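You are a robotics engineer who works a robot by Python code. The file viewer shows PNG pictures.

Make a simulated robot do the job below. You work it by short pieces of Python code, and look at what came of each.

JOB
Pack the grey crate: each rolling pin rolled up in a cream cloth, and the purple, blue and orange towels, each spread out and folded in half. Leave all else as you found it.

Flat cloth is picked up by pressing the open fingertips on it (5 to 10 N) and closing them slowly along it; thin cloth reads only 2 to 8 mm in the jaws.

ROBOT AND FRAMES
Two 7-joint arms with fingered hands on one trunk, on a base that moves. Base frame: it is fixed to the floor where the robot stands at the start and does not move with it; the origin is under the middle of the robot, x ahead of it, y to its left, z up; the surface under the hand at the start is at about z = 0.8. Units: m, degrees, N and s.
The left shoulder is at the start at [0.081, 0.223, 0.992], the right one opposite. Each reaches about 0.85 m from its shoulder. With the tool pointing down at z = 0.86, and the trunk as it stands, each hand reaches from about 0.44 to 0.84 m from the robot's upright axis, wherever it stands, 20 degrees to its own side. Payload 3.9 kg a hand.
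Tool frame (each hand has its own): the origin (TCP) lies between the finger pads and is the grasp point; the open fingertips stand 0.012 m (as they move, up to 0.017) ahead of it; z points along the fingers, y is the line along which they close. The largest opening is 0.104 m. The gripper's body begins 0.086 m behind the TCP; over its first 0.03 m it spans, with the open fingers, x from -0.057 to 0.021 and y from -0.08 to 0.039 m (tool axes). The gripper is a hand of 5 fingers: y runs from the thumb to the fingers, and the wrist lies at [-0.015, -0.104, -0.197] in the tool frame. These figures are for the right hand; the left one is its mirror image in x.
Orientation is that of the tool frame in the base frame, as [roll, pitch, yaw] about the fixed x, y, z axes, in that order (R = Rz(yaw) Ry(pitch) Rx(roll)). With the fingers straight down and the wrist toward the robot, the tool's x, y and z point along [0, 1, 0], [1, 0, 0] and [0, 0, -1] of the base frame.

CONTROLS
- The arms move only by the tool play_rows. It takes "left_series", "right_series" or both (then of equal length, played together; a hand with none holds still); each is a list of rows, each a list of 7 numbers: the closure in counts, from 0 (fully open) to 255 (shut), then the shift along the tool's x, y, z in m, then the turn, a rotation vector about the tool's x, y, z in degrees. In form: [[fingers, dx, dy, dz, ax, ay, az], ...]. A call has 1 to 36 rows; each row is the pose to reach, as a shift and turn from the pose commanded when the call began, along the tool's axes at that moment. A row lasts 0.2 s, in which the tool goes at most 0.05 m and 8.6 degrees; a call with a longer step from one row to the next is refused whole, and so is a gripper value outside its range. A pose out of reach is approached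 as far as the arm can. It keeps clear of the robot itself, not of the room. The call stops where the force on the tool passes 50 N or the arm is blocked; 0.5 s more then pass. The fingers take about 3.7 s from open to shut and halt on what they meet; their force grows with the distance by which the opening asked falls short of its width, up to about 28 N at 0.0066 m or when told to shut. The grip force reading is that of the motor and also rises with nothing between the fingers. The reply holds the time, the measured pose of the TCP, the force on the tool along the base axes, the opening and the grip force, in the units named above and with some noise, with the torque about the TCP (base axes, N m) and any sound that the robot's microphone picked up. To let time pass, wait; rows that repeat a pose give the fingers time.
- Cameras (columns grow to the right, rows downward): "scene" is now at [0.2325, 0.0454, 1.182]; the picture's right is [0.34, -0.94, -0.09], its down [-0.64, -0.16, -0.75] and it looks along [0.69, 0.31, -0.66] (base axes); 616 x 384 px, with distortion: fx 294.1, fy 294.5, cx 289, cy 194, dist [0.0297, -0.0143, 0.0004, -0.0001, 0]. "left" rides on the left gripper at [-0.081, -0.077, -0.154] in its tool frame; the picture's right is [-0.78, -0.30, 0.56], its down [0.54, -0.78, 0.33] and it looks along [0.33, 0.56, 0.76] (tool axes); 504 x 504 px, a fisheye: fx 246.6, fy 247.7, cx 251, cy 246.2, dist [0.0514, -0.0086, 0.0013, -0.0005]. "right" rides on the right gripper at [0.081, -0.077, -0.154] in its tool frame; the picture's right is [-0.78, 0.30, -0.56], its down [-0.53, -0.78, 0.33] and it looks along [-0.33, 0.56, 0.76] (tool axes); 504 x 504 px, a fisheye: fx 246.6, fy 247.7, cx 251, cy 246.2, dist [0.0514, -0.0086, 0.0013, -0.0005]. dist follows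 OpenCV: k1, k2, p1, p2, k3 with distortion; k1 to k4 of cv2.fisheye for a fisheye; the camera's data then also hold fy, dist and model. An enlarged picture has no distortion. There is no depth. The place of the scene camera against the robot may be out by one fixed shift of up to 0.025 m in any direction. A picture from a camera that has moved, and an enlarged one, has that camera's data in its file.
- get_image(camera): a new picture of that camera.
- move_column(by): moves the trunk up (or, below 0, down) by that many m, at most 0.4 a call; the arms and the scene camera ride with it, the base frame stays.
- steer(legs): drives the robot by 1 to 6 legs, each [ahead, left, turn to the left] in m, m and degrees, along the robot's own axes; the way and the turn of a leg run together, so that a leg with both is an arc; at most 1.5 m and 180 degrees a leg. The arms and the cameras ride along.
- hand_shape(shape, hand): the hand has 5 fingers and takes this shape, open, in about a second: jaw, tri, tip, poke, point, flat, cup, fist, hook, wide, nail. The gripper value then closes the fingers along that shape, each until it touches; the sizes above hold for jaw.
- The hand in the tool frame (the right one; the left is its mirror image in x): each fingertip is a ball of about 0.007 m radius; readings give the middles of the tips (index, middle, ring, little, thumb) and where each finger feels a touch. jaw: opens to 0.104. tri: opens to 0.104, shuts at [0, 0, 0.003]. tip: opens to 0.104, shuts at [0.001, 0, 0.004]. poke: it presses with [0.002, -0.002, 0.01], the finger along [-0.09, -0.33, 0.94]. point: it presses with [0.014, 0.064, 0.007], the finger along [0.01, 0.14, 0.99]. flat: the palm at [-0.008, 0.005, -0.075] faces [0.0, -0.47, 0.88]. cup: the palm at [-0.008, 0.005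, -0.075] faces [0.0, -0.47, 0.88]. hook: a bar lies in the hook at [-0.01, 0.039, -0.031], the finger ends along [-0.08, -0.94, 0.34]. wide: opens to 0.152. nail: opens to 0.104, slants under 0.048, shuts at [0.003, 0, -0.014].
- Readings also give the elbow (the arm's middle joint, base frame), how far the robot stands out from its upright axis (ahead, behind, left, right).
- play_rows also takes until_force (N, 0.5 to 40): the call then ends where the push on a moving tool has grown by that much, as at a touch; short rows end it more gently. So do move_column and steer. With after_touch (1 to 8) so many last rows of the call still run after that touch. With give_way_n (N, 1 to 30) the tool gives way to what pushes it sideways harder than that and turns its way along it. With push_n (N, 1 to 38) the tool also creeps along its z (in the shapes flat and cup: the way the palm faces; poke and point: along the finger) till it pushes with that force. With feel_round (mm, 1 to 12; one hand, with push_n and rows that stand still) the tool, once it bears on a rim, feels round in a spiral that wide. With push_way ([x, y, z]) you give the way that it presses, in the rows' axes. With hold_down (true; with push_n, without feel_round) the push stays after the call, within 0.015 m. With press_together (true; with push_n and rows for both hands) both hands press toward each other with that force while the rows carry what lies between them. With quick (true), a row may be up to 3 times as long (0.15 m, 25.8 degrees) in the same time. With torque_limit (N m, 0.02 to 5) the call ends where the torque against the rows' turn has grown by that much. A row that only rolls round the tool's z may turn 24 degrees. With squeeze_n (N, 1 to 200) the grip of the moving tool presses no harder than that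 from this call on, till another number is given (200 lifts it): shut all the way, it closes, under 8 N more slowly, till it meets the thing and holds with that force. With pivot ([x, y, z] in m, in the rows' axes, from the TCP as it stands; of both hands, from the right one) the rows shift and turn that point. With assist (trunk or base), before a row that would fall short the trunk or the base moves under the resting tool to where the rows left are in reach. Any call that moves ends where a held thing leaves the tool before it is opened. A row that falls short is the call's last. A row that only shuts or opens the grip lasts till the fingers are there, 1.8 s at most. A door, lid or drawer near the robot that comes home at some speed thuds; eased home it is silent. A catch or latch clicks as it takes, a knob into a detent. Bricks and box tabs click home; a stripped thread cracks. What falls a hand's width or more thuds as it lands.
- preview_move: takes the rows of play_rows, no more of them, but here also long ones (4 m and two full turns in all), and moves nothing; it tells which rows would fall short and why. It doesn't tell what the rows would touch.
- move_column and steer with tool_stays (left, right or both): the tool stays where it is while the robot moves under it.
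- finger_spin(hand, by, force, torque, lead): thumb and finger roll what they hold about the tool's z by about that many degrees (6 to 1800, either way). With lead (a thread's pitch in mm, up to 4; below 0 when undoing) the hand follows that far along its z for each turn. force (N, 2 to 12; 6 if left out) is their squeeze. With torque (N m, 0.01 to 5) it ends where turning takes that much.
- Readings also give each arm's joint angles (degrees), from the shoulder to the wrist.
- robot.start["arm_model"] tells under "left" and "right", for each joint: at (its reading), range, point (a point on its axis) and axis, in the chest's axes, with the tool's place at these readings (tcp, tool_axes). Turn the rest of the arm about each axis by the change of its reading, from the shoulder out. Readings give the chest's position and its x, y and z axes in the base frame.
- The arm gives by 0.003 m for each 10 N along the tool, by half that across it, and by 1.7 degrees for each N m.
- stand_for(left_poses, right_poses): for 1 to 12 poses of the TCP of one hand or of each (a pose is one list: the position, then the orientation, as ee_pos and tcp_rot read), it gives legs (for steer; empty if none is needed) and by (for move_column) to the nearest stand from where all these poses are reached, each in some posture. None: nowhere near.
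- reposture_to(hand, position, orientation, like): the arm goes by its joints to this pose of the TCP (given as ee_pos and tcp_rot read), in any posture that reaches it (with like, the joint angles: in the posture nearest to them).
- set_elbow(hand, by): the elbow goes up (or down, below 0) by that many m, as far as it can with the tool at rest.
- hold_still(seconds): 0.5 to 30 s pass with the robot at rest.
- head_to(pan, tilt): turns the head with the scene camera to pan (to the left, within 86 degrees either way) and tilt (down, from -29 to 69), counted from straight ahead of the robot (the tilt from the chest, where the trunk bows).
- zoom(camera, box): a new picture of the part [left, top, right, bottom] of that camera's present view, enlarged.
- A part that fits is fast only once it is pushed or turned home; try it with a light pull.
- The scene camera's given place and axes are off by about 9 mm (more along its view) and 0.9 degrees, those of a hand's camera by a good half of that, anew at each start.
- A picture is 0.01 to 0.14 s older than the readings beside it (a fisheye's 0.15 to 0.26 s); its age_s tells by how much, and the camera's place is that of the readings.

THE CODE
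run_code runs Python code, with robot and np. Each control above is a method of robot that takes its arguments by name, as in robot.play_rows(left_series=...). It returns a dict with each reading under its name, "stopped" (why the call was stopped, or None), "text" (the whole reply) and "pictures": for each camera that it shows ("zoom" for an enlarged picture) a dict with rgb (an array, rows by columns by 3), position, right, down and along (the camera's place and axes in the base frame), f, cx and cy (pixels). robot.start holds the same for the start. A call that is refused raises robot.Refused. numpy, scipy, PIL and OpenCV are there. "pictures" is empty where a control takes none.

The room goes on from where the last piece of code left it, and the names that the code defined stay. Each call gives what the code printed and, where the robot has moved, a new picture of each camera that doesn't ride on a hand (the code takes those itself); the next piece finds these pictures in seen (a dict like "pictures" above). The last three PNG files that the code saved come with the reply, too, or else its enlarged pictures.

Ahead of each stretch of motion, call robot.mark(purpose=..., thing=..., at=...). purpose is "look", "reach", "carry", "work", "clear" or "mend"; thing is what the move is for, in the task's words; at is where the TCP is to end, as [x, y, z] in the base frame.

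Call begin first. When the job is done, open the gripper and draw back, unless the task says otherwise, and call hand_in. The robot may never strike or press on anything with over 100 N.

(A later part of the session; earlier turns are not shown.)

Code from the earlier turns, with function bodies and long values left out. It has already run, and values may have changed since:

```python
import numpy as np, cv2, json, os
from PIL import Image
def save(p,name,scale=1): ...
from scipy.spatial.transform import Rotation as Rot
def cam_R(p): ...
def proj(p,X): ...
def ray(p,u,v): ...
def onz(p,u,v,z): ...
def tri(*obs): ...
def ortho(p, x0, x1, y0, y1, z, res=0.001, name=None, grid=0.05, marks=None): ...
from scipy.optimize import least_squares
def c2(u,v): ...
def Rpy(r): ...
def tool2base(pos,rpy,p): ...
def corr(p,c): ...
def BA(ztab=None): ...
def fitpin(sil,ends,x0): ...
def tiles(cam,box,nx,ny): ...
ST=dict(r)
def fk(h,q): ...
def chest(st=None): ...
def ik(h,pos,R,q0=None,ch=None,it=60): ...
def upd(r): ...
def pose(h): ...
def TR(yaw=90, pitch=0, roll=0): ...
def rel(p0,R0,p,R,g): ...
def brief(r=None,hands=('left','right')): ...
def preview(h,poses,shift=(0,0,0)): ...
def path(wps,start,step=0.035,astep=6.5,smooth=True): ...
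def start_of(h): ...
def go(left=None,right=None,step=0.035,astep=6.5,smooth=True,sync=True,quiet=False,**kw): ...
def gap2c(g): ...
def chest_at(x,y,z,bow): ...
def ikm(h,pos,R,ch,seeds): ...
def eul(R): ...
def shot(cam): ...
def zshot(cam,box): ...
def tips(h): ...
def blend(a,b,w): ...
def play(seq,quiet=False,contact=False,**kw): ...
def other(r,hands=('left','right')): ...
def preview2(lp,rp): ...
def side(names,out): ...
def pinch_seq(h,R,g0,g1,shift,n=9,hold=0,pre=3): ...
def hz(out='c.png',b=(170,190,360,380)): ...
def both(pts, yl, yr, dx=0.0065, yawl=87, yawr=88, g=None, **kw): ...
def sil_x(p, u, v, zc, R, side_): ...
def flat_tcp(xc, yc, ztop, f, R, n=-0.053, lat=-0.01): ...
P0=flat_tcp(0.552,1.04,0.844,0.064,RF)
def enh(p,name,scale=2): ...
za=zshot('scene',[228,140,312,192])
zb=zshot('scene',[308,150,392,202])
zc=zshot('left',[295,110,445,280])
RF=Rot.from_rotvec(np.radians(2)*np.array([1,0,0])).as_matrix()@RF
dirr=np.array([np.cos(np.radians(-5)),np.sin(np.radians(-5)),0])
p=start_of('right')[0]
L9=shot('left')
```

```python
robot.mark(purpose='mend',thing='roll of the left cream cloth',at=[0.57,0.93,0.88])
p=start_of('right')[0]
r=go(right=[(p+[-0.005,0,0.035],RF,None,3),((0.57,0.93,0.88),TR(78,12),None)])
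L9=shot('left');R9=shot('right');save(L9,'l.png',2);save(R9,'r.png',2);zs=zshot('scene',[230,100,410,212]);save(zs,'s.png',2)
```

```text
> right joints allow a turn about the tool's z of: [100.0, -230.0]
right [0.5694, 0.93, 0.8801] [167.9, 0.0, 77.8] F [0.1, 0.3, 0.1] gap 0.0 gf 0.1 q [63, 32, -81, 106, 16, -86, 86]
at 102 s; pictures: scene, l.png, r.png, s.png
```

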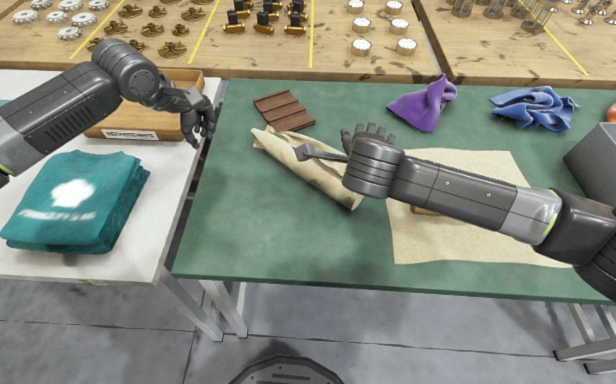

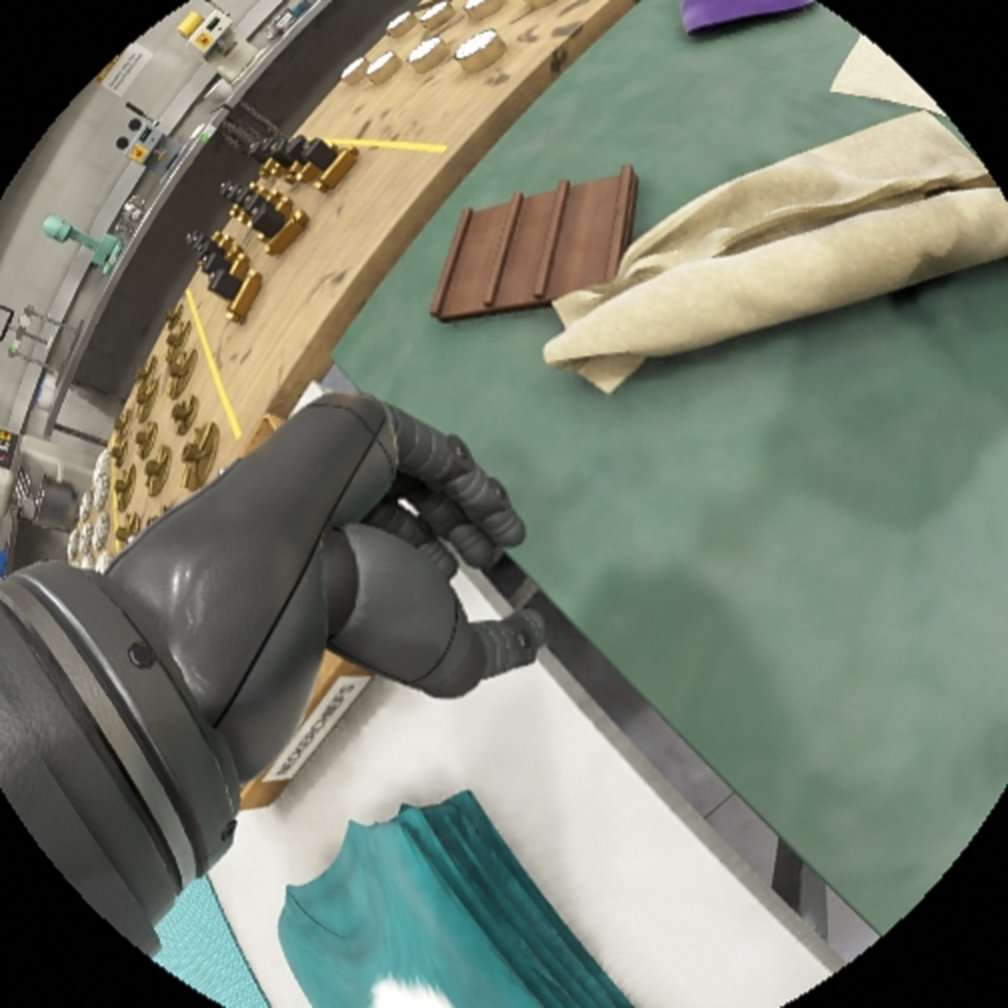

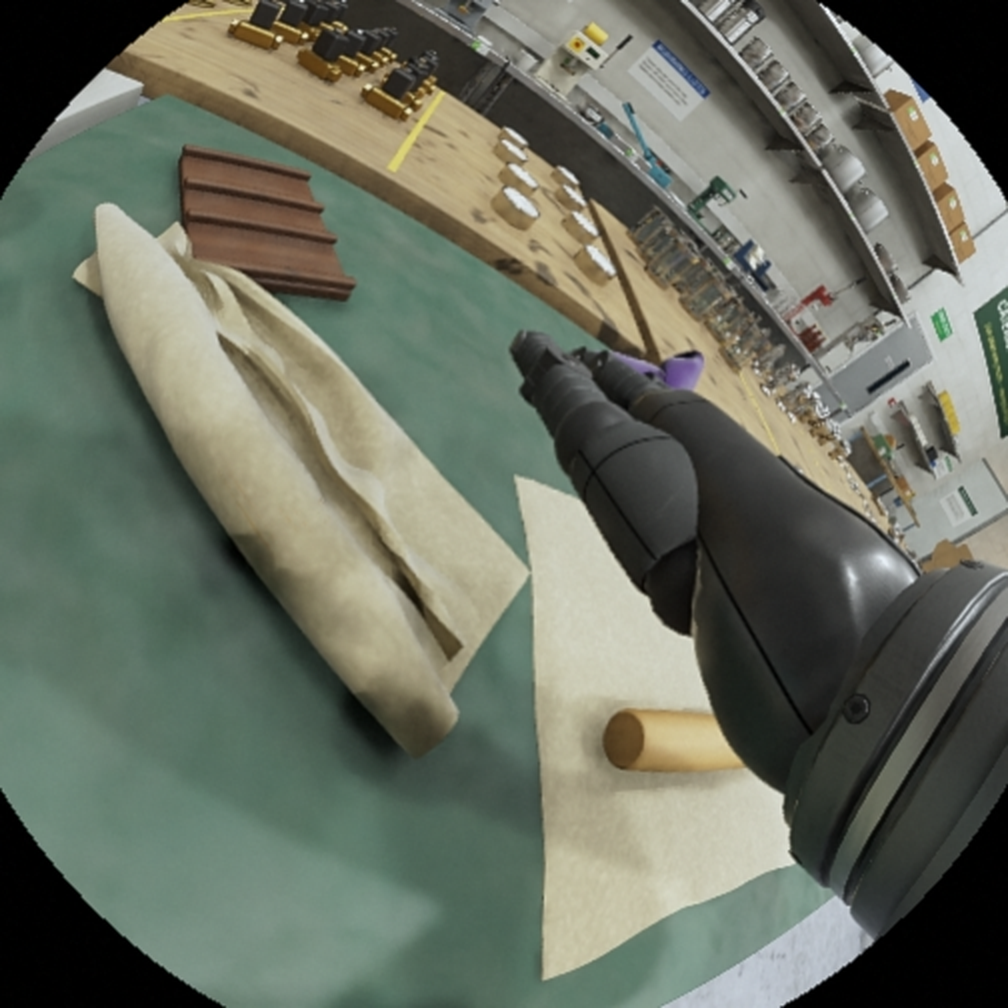

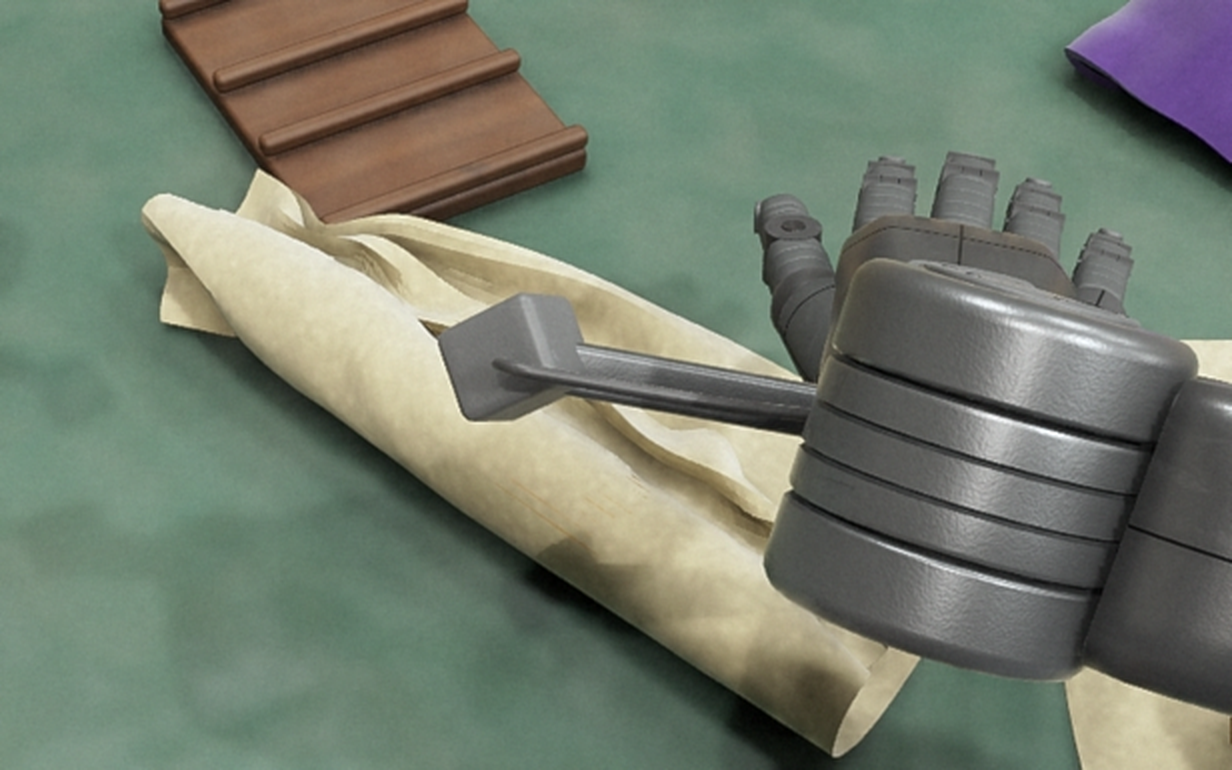

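```python
ortho(R9,0.48,0.84,0.85,1.27,0.822,0.0006,'/tmp/w/a.png',0.02);ortho(L9,0.48,0.84,0.85,1.27,0.822,0.0006,'/tmp/w/b.png',0.02)
side(['/tmp/w/a.png','/tmp/w/b.png'],'d.png')
def fitroll(sil,x0,z=0.8225,R=0.022):
    def res(x):
        c=np.array([x[0],x0[1],z]);a=np.array([np.cos(x[1]),np.sin(x[1]),0]);r=[]
        for p,pts in sil:
            for u,v in pts:
                w=ray(p,*c2(u,v));n=np.cross(w,a);n/=np.linalg.norm(n)
                r.append(abs((c-p['position'])@n)-R)
        return r
    s=least_squares(res,[x0[0],np.radians(x0[2])]);print('x',s.x[0].round(4),'at y',x0[1],'yaw',np.degrees(s.x[1]).round(1),np.round(s.fun,4));return s.x
fitroll([(zs,[(300,402),(500,541),(700,668)]),(R9,[(150,408),(260,578),(215,331),(330,510)]),(L9,[(760,329),(880,291),(800,240),(920,203)])],[0.64,1.04,55])
print(onz(R9,*c2(440,725),0.822),onz(R9,*c2(105,208),0.835),onz(R9,*c2(528,572),0.801),onz(R9,*c2(72,275),0.801))
print('rack',onz(R9,*c2(349,300),0.8),onz(zs,*c2(585,166),0.8))
```

```text
x 0.6231 at y 1.04 yaw 51.6 [ 0.0023  0.0022 -0.0012 -0.0002 -0.0005  0.002  -0.0017 -0.0023 -0.0029
 -0.002  -0.0011]
[0.52633025 0.92087802 0.822     ] [0.72793227 1.17300905 0.835     ] [0.6347763  0.85046828 0.801     ] [0.70338842 1.17531576 0.801     ]
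rack [0.80469188 1.01165413 0.8       ] [0.80321246 1.01291508 0.8       ]
at 102 s; pictures: a.png, b.png, d.png
```

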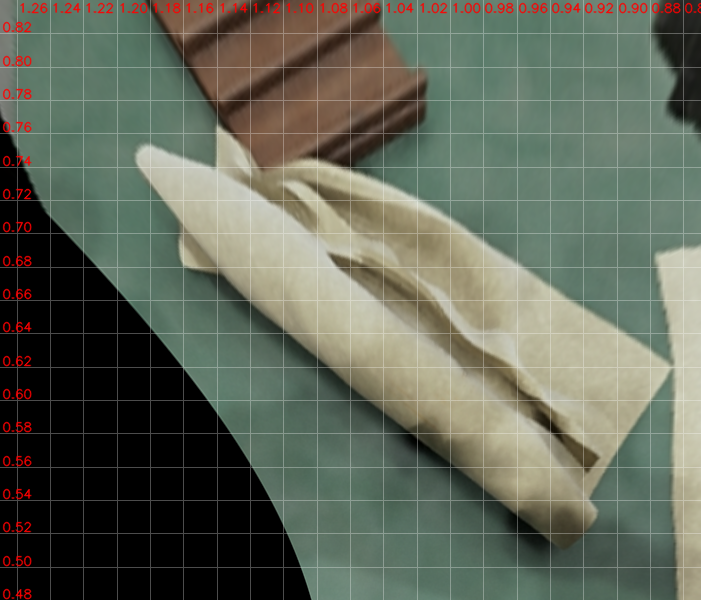

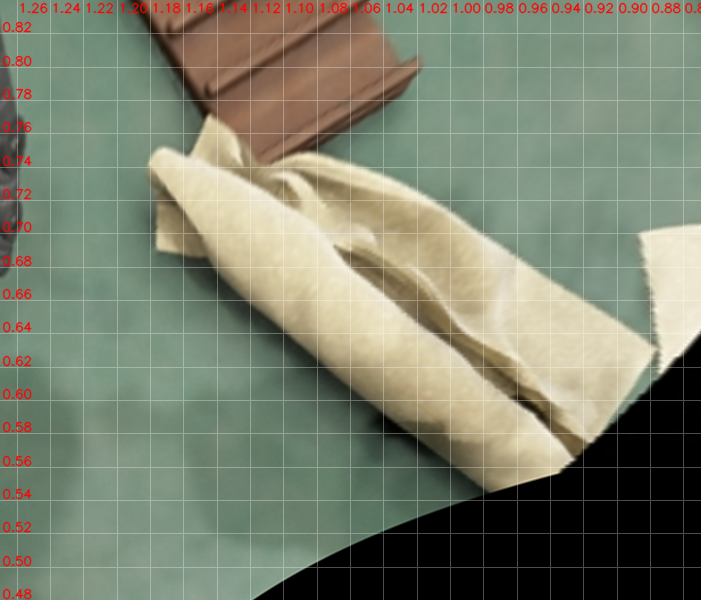

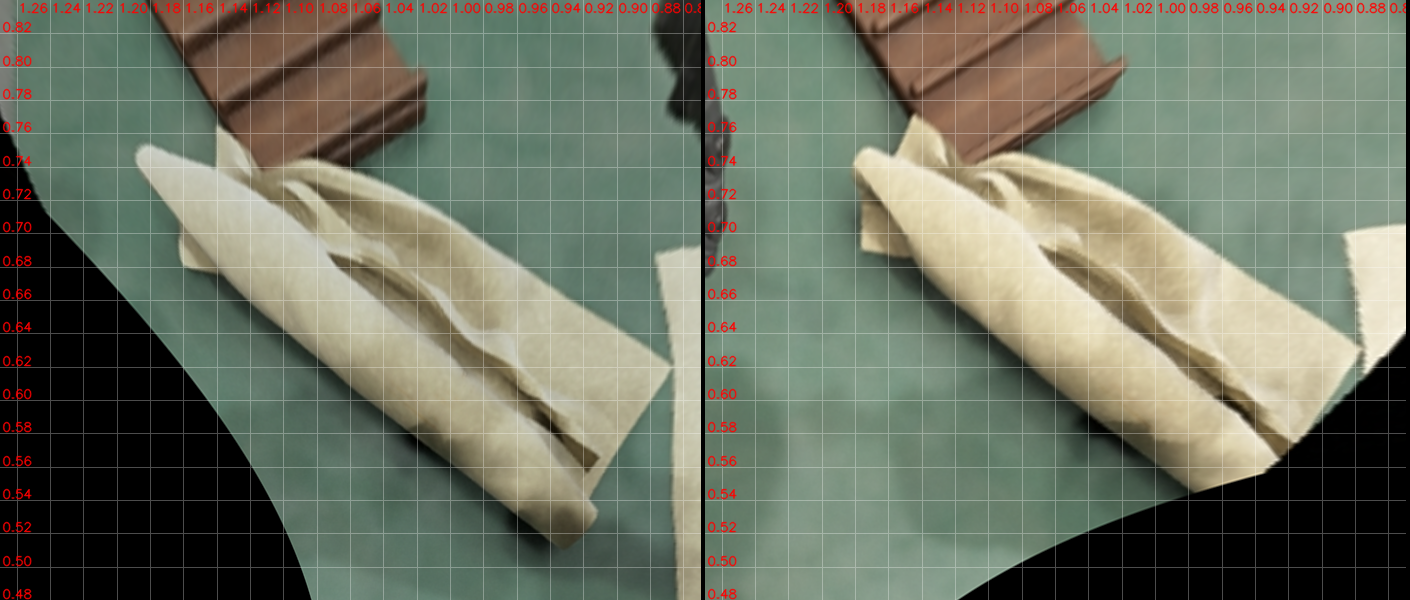

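```python
robot.mark(purpose='mend',thing='rolling pin in the left cream cloth',at=[0.633,1.054,0.826])
Rg=TR(52,0);C=np.array([0.6335,1.054,0.8265])
r=go(left=[((0.635,1.16,0.895),TR(60,-2),gap2c(0.05),4),(C+[0,0,0.05],Rg,gap2c(0.054),4),(C+[0,0,0.028],Rg,gap2c(0.054),2)],right=[((0.56,0.80,0.90),TR(95,4),None,5),((0.56,0.77,0.90),TR(105,0),None,3)],sync=False)
L9=shot('left');save(L9,'l.png',2);ortho(L9,0.54,0.74,0.95,1.17,0.822,0.0003,'a.png',0.02,marks=list(tips('left')))
```

```text
> left joints allow a turn about the tool's z of: [60.0, -110.0]
  > right joints allow a turn about the tool's z of: [150.0, -170.0]
left [0.6335, 1.054, 0.8544] [-179.7, 0.0, 51.9] F [0.1, 0.1, -0.3] gap 0.0524 gf 0.0 q [65, 18, -70, 71, 55, -55, 13]
right [0.5596, 0.7696, 0.9002] [-179.9, 0.1, 104.9] F [0.2, -0.1, 0.1] gap 0.0 gf 0.1 q [70, 60, -78, 103, 58, -54, 34]
at 105 s; pictures: scene, l.png, a.png
```

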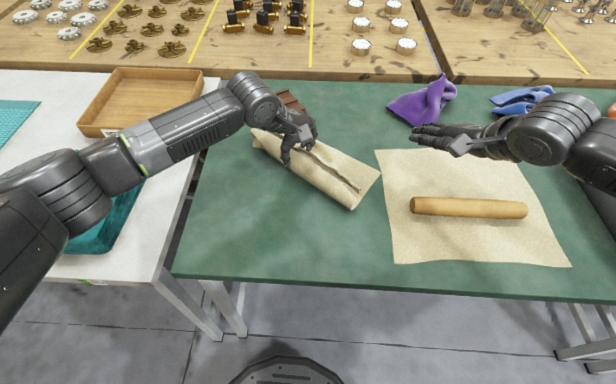

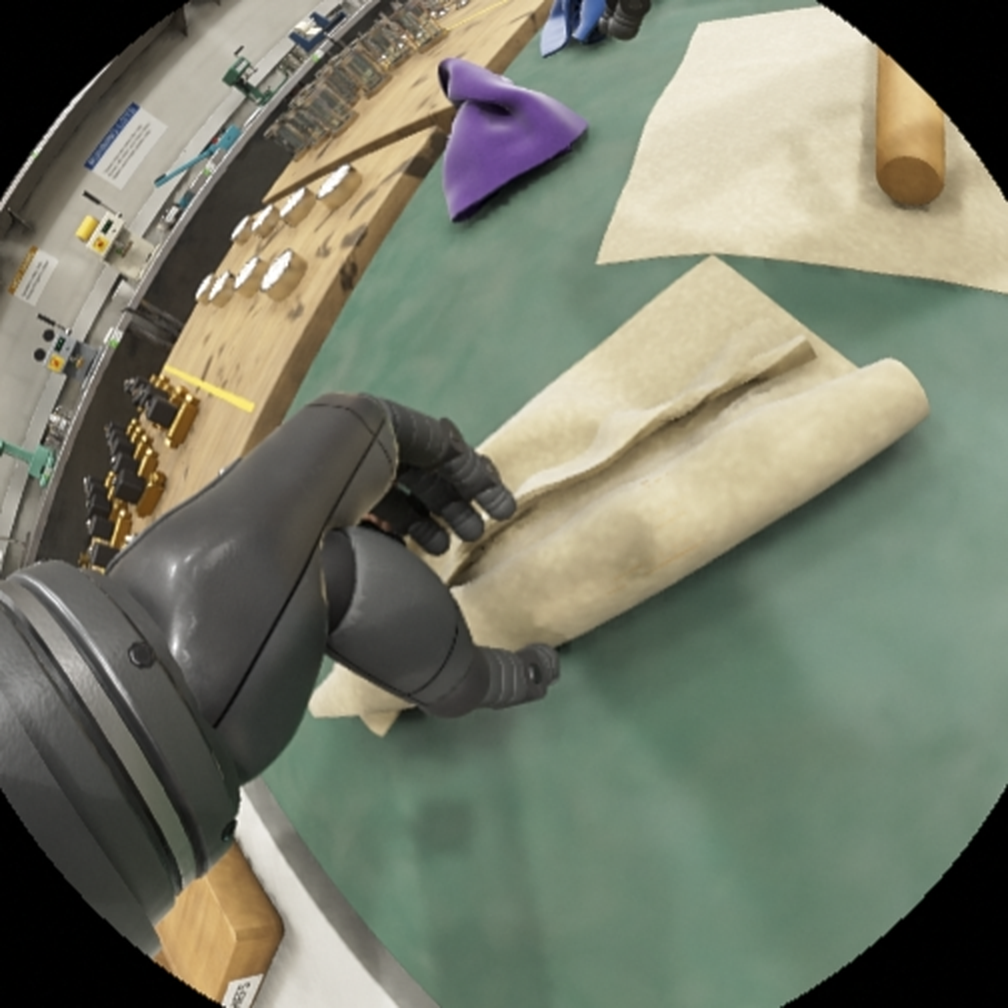

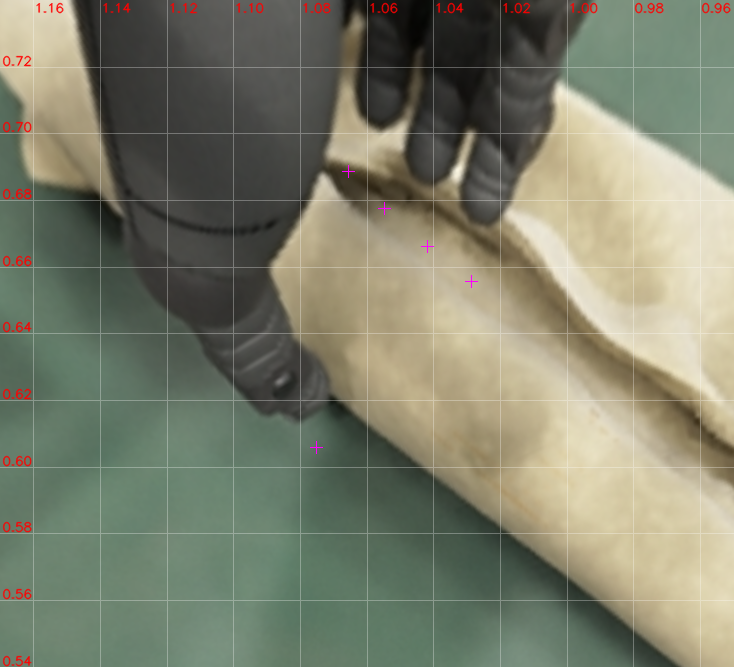

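```python
C=np.array([0.635,1.053,0.8265])
r=go(left=[(C,Rg,gap2c(0.054),4),(None,None,gap2c(0.03),1),(None,None,gap2c(0.028),1)],squeeze_n=18)
print(ST['left_fingertips'])
if ST['left_grip_force']>8:
    r=go(left=[(C+[0,0,0.04],TR(54),None,3),((0.66,1.05,0.93),TR(72,4),None,4),((0.69,1.05,0.995),TR(88,10),None,4)])
    save(shot('left'),'l.png',2);save(shot('right'),'r.png',2);save(zshot('scene',[190,50,430,200]),'s.png',2)
```

```text
> left_mean force: [0.15, 0.09, 0.65]
  > left_touch: [[-0.0056, 0.0193, 0.0051], [0.0111, 0.0181, 0.0042], [0.0272, 0.0175, 0.0025], -, [-0.0027, -0.0207, 0.0028]]
  > right_mean force: [0.2, -0.11, 0.06]
  > left joints allow a turn about the tool's z of: [50.0, -100.0]
left [0.6344, 1.0535, 0.8271] [-179.7, 0.0, 51.8] F [0.3, 0.1, 1.0] gap 0.0339 gf 18.3 q [63, 17, -71, 68, 54, -52, 11]
[[-0.0055, 0.0247, 0.0043], [0.0109, 0.024, 0.0042], [0.0275, 0.0233, 0.0009], [0.043, 0.0198, -0.0121], [-0.0014, -0.0284, 0.0032]]
STOPPED: stopped in row 6 (left hand): the held thing left the tool; the commanded pose is now the measured one
  > left joints allow a turn about the tool's z of: [70.0, -100.0]
  > stopped in row 6 (left hand): the held thing left the tool; the commanded pose is now the measured one
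left [0.6462, 1.0508, 0.8981] [178.0, -0.3, 63.3] F [-0.1, 0.0, -0.2] gap 0.0266 gf 0.1 q [67, 17, -68, 75, 46, -62, 29]
   off left [-0.0438  0.0008 -0.0969]
at 110 s; pictures: scene, l.png, r.png, s.png
```

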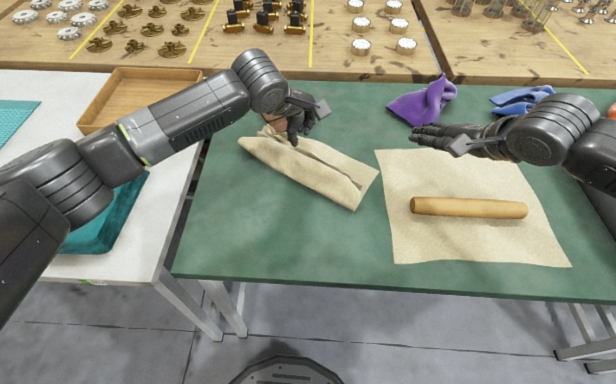

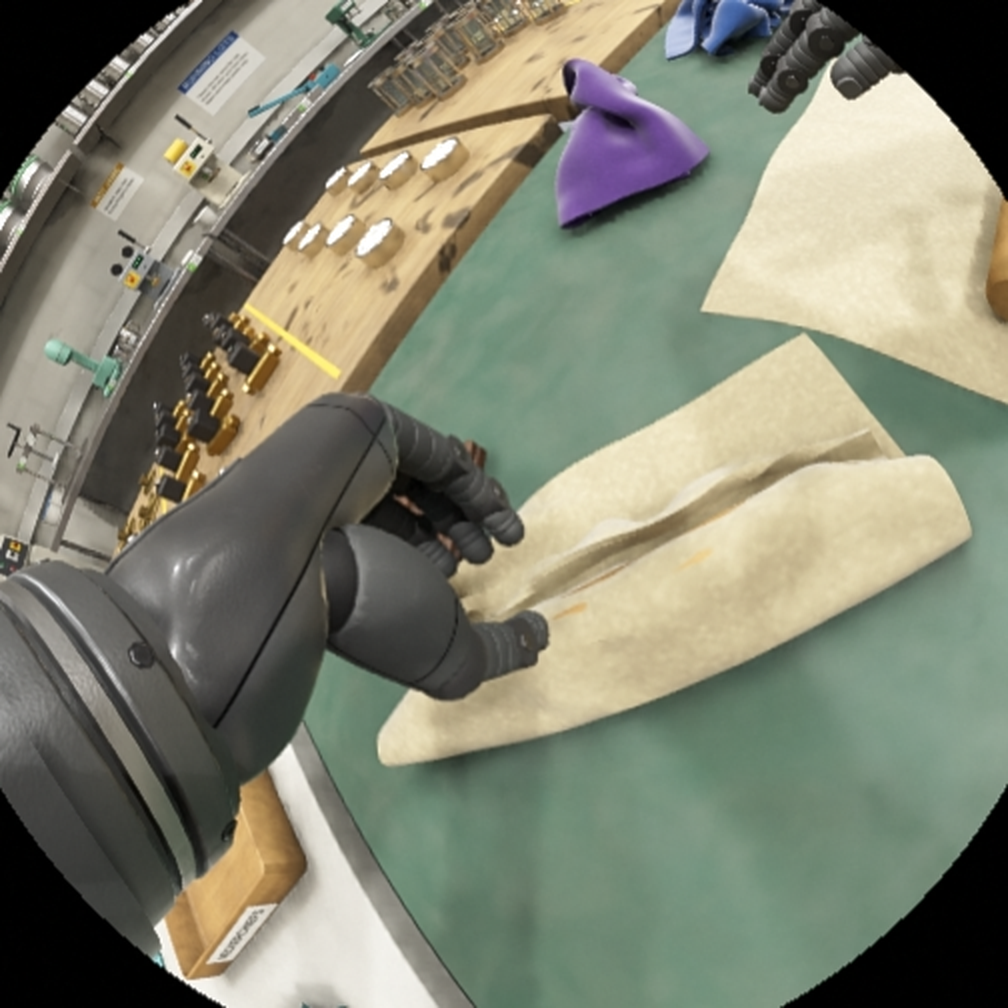

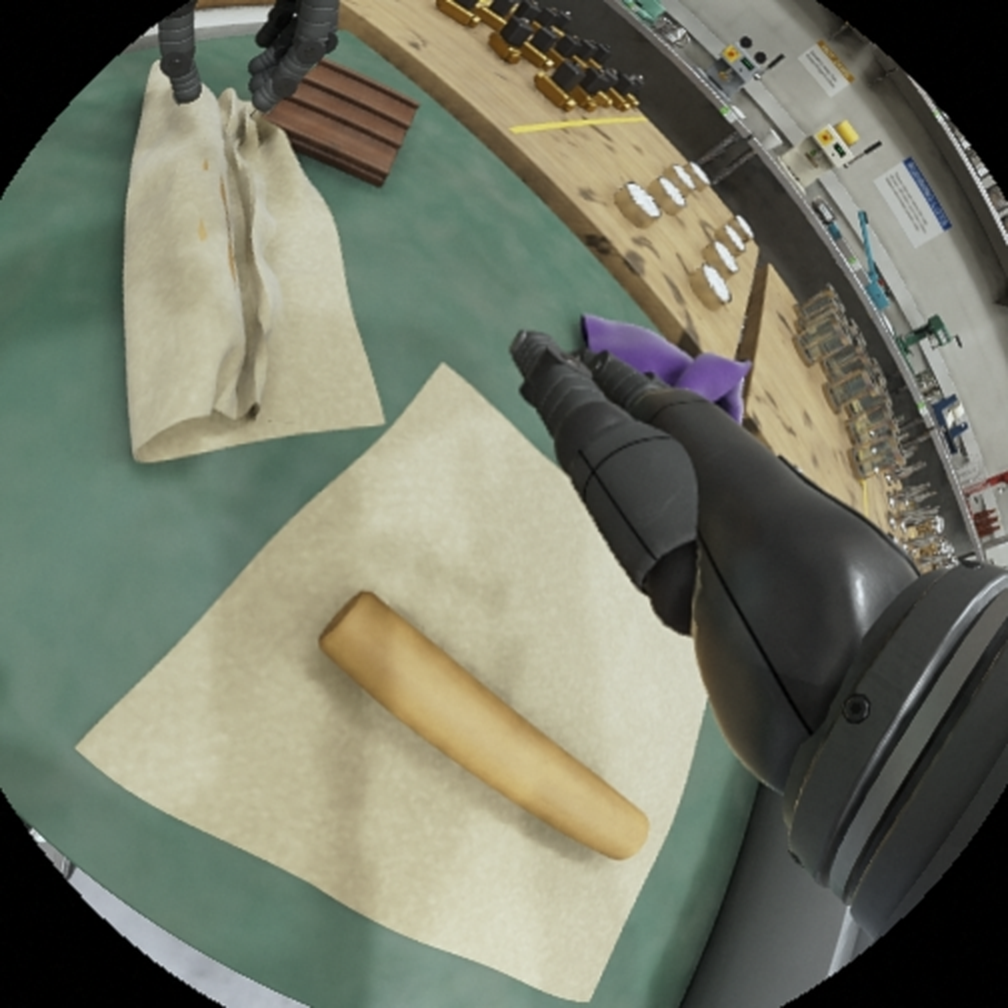

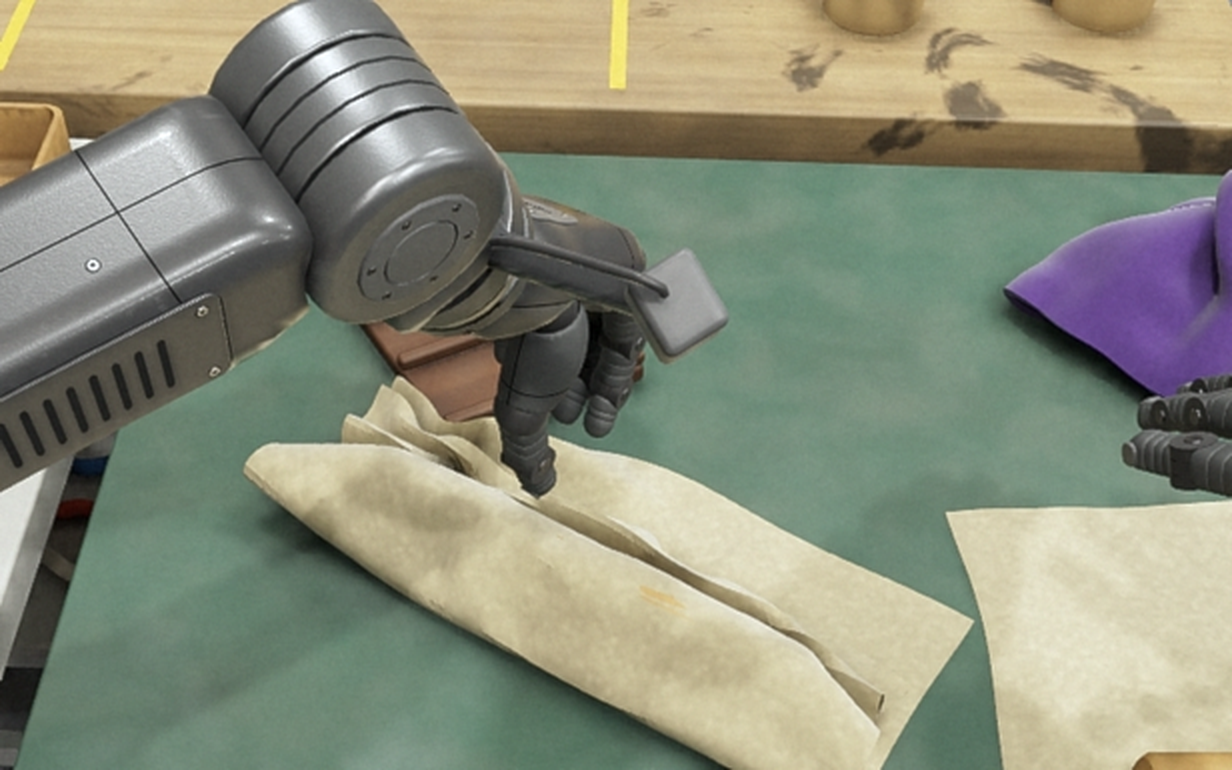

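```python
L9=shot('left');R9=shot('right');S9=shot('scene')
zr=zshot('right',[50,20,210,240]);save(zr,'r.png',2)
zl=zshot('left',[180,150,500,400]);save(zl,'l.png',2)
ortho(L9,0.50,0.80,0.85,1.25,0.835,0.0006,'/tmp/w/a.png',0.02);ortho(R9,0.50,0.80,0.85,1.25,0.835,0.0006,'/tmp/w/b.png',0.02)
side(['/tmp/w/a.png','/tmp/w/b.png'],'d.png')
print(tri((L9,*c2(700,557)),(R9,*c2(203,230))),tri((L9,*c2(574,609)),(R9,*c2(207,164))))
```

```text
(array([0.6115, 0.9982, 0.8437]), [0.0001, 0.0001]) (array([0.6485, 1.0509, 0.8412]), [0.0001, 0.0001])
at 110 s; pictures: a.png, b.png, d.png
```

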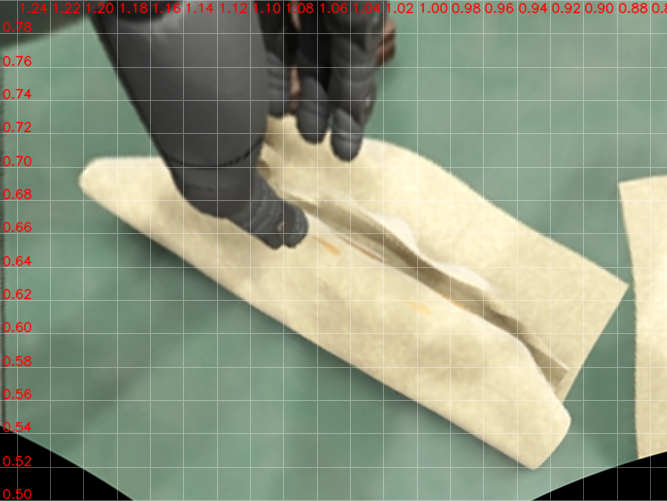

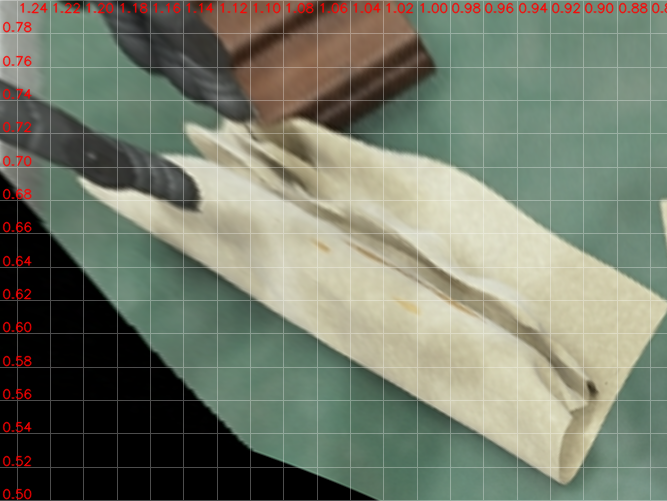

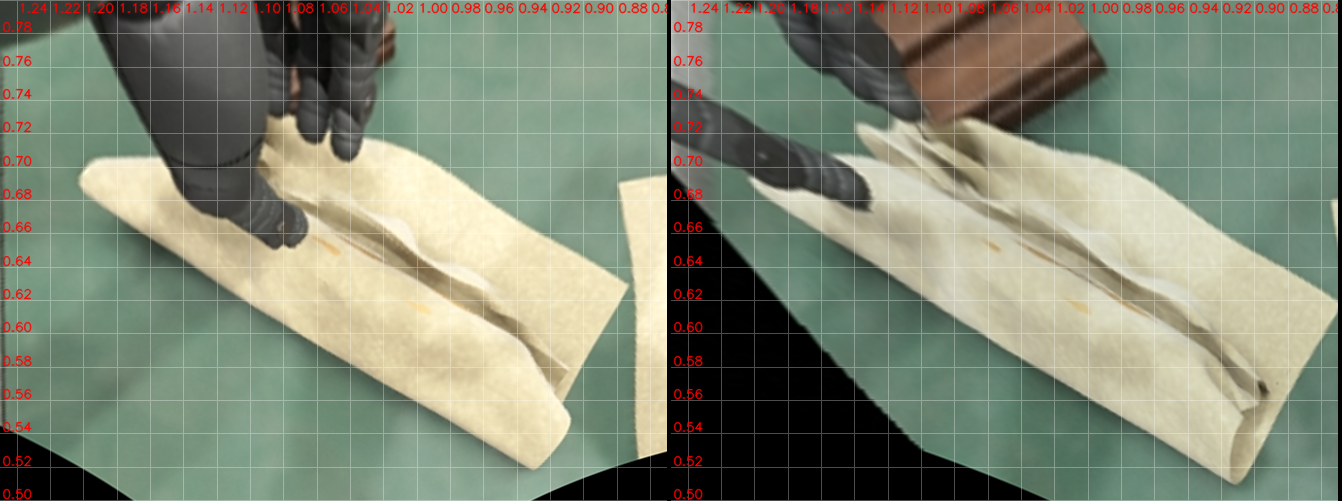

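```python
robot.mark(purpose='mend',thing='rolling pin in the left cream cloth',at=[0.640,1.049,0.818])
Rg=TR(59,0);C=np.array([0.640,1.049,0.818])
r=go(left=[(C+[0,0,0.05],Rg,gap2c(0.05),4),(C+[0,0,0.035],Rg,gap2c(0.054),2),(C,Rg,gap2c(0.054),5)])
save(zshot('left',[150,150,400,400]),'/tmp/w/a.png',1.3)
r=go(left=[(None,None,gap2c(0.03),1),(None,None,gap2c(0.02),1)],squeeze_n=20,contact=True)
print(ST['left_fingertips'])
save(zshot('left',[150,150,400,400]),'/tmp/w/b.png',1.3);side(['/tmp/w/a.png','/tmp/w/b.png'],'/tmp/w/d.png')
r=go(left=[(C+[0,0,0.02],Rg,None,4)])
print(ST['left_fingertips'])
Image.open('/tmp/w/d.png').save('d.png');save(shot('left'),'l.png',2);save(zshot('right',[50,20,210,240]),'r.png',2)
```

```text
> left joints allow a turn about the tool's z of: [50.0, -90.0]
left [0.6401, 1.049, 0.8179] [179.8, 0.2, 59.2] F [0.1, 0.2, 0.0] gap 0.0526 gf 0.0 q [61, 15, -70, 67, 46, -53, 21]
  > left_mean force: [-0.1, 0.3, 0.02]
  > left_touch: [[-0.006, 0.0197, 0.0025], [0.0112, 0.0184, 0.0036], [0.0267, 0.0185, -0.0009], -, [-0.001, -0.0177, 0.0011]]
  > right_mean force: [0.19, -0.04, -0.02]
  > left joints allow a turn about the tool's z of: [50.0, -90.0]
left [0.6399, 1.049, 0.8174] [179.8, 0.2, 59.2] F [0.0, 0.4, 0.0] gap 0.035 gf 20.3 q [61, 15, -70, 67, 46, -53, 21]
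[[-0.0062, 0.0265, 0.0043], [0.0111, 0.0256, 0.0036], [0.0282, 0.0253, 0.0008], [0.0427, 0.0226, -0.0121], [-0.0017, -0.0242, 0.0031]]
  > left_touch: [[-0.0058, 0.0207, 0.0027], [0.0108, 0.0193, 0.0028], [0.0261, 0.0181, 0.0006], -, [-0.0018, -0.0171, 0.0023]]
  > left joints allow a turn about the tool's z of: [60.0, -90.0]
left [0.6397, 1.0488, 0.8379] [179.9, 0.1, 59.2] F [0.2, 0.1, -2.2] gap 0.0342 gf 20.4 q [63, 15, -69, 69, 47, -56, 22]
[[-0.0062, 0.0265, 0.0043], [0.0111, 0.0256, 0.0036], [0.0277, 0.0234, -0.0003], [0.0425, 0.0222, -0.0121], [-0.0017, -0.0242, 0.0031]]
at 115 s; pictures: scene, d.png, l.png, r.png
```

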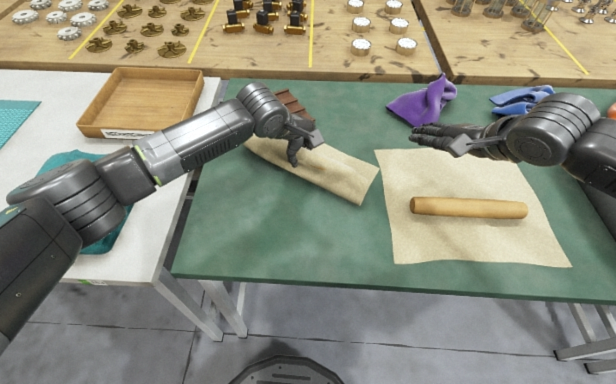

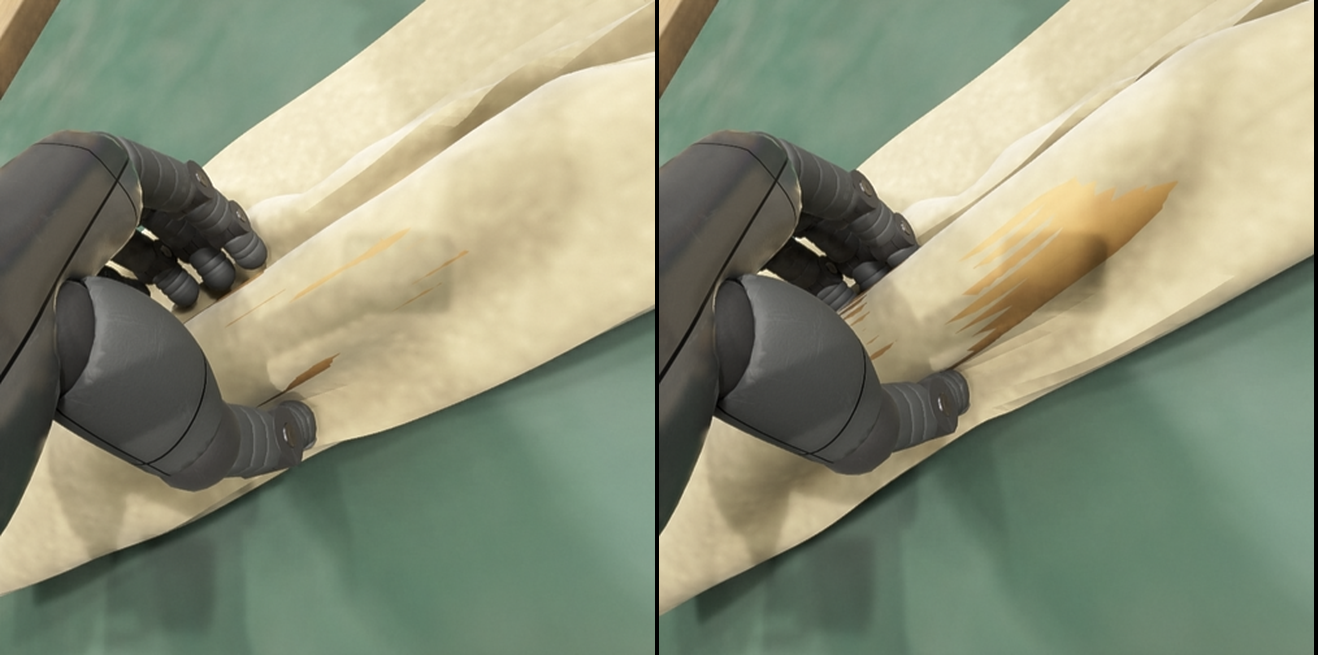

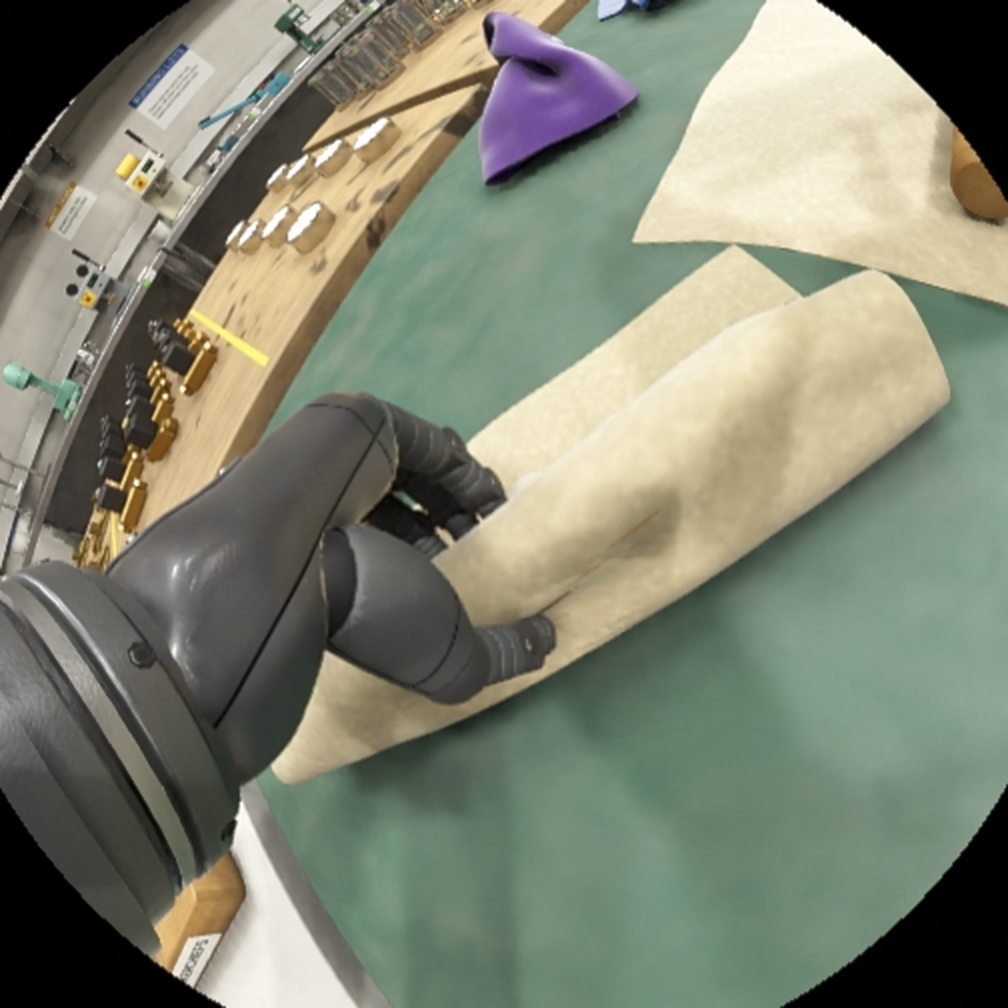

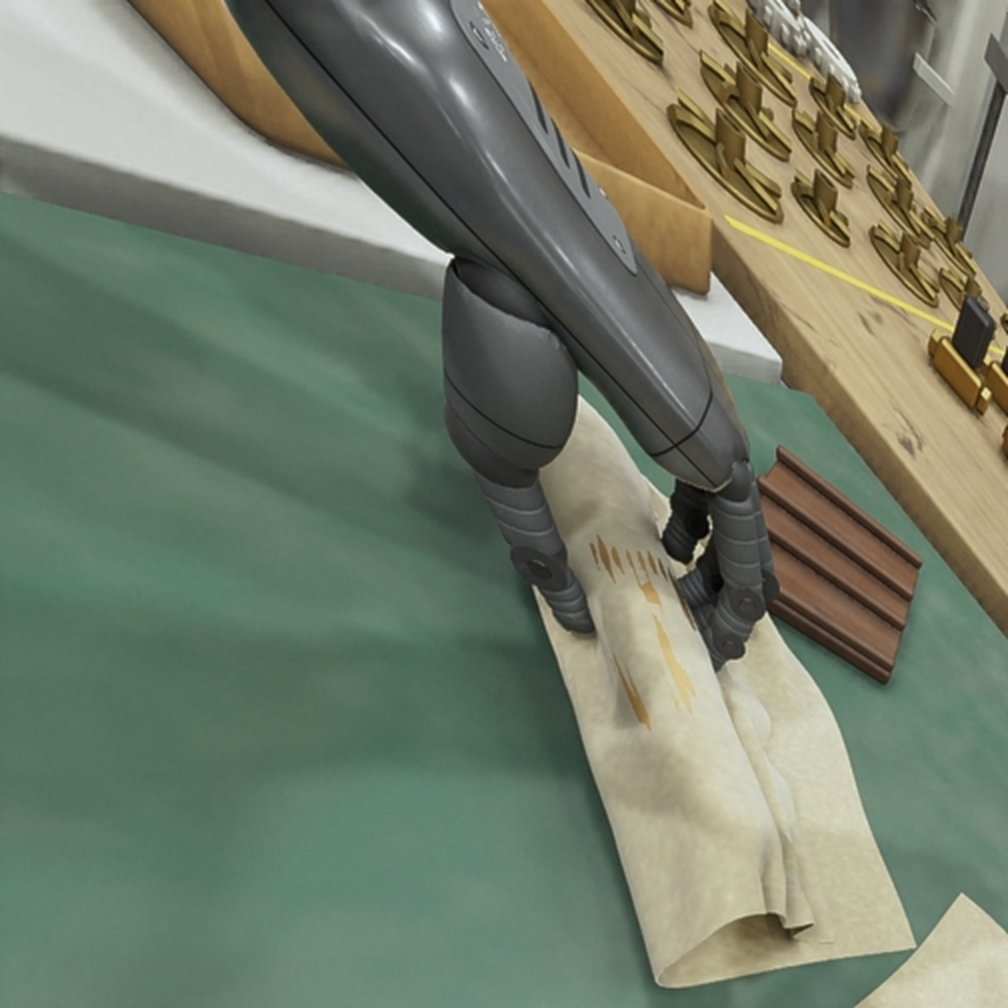

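```python
r=go(left=[((0.648,1.049,0.89),TR(64),None,4),((0.675,1.05,0.985),TR(88,0),None,8)])
print(ST['left_fingertips'])
L9=shot('left');R9=shot('right');S9=shot('scene')
save(L9,'l.png',2);save(R9,'r.png',2);save(zshot('scene',[190,30,430,180]),'s.png',2)
```

```text
> left_touch: [[-0.0065, 0.0202, 0.0036], [0.011, 0.0191, 0.0023], [0.0271, 0.0171, -0.0004], -, [-0.0025, -0.0185, 0.0011]]
  > left joints allow a turn about the tool's z of: [80.0, -60.0]
left [0.6749, 1.0495, 0.9847] [-179.9, -0.1, 87.9] F [0.0, 0.2, -2.4] gap 0.0339 gf 19.5 q [77, 8, -65, 67, 38, -80, 50]
[[-0.0056, 0.0259, 0.0039], [0.0111, 0.0256, 0.0036], [0.0277, 0.0234, -0.0003], [0.0425, 0.0222, -0.0121], [-0.0017, -0.0242, 0.0031]]
at 120 s; pictures: scene, l.png, r.png, s.png
```

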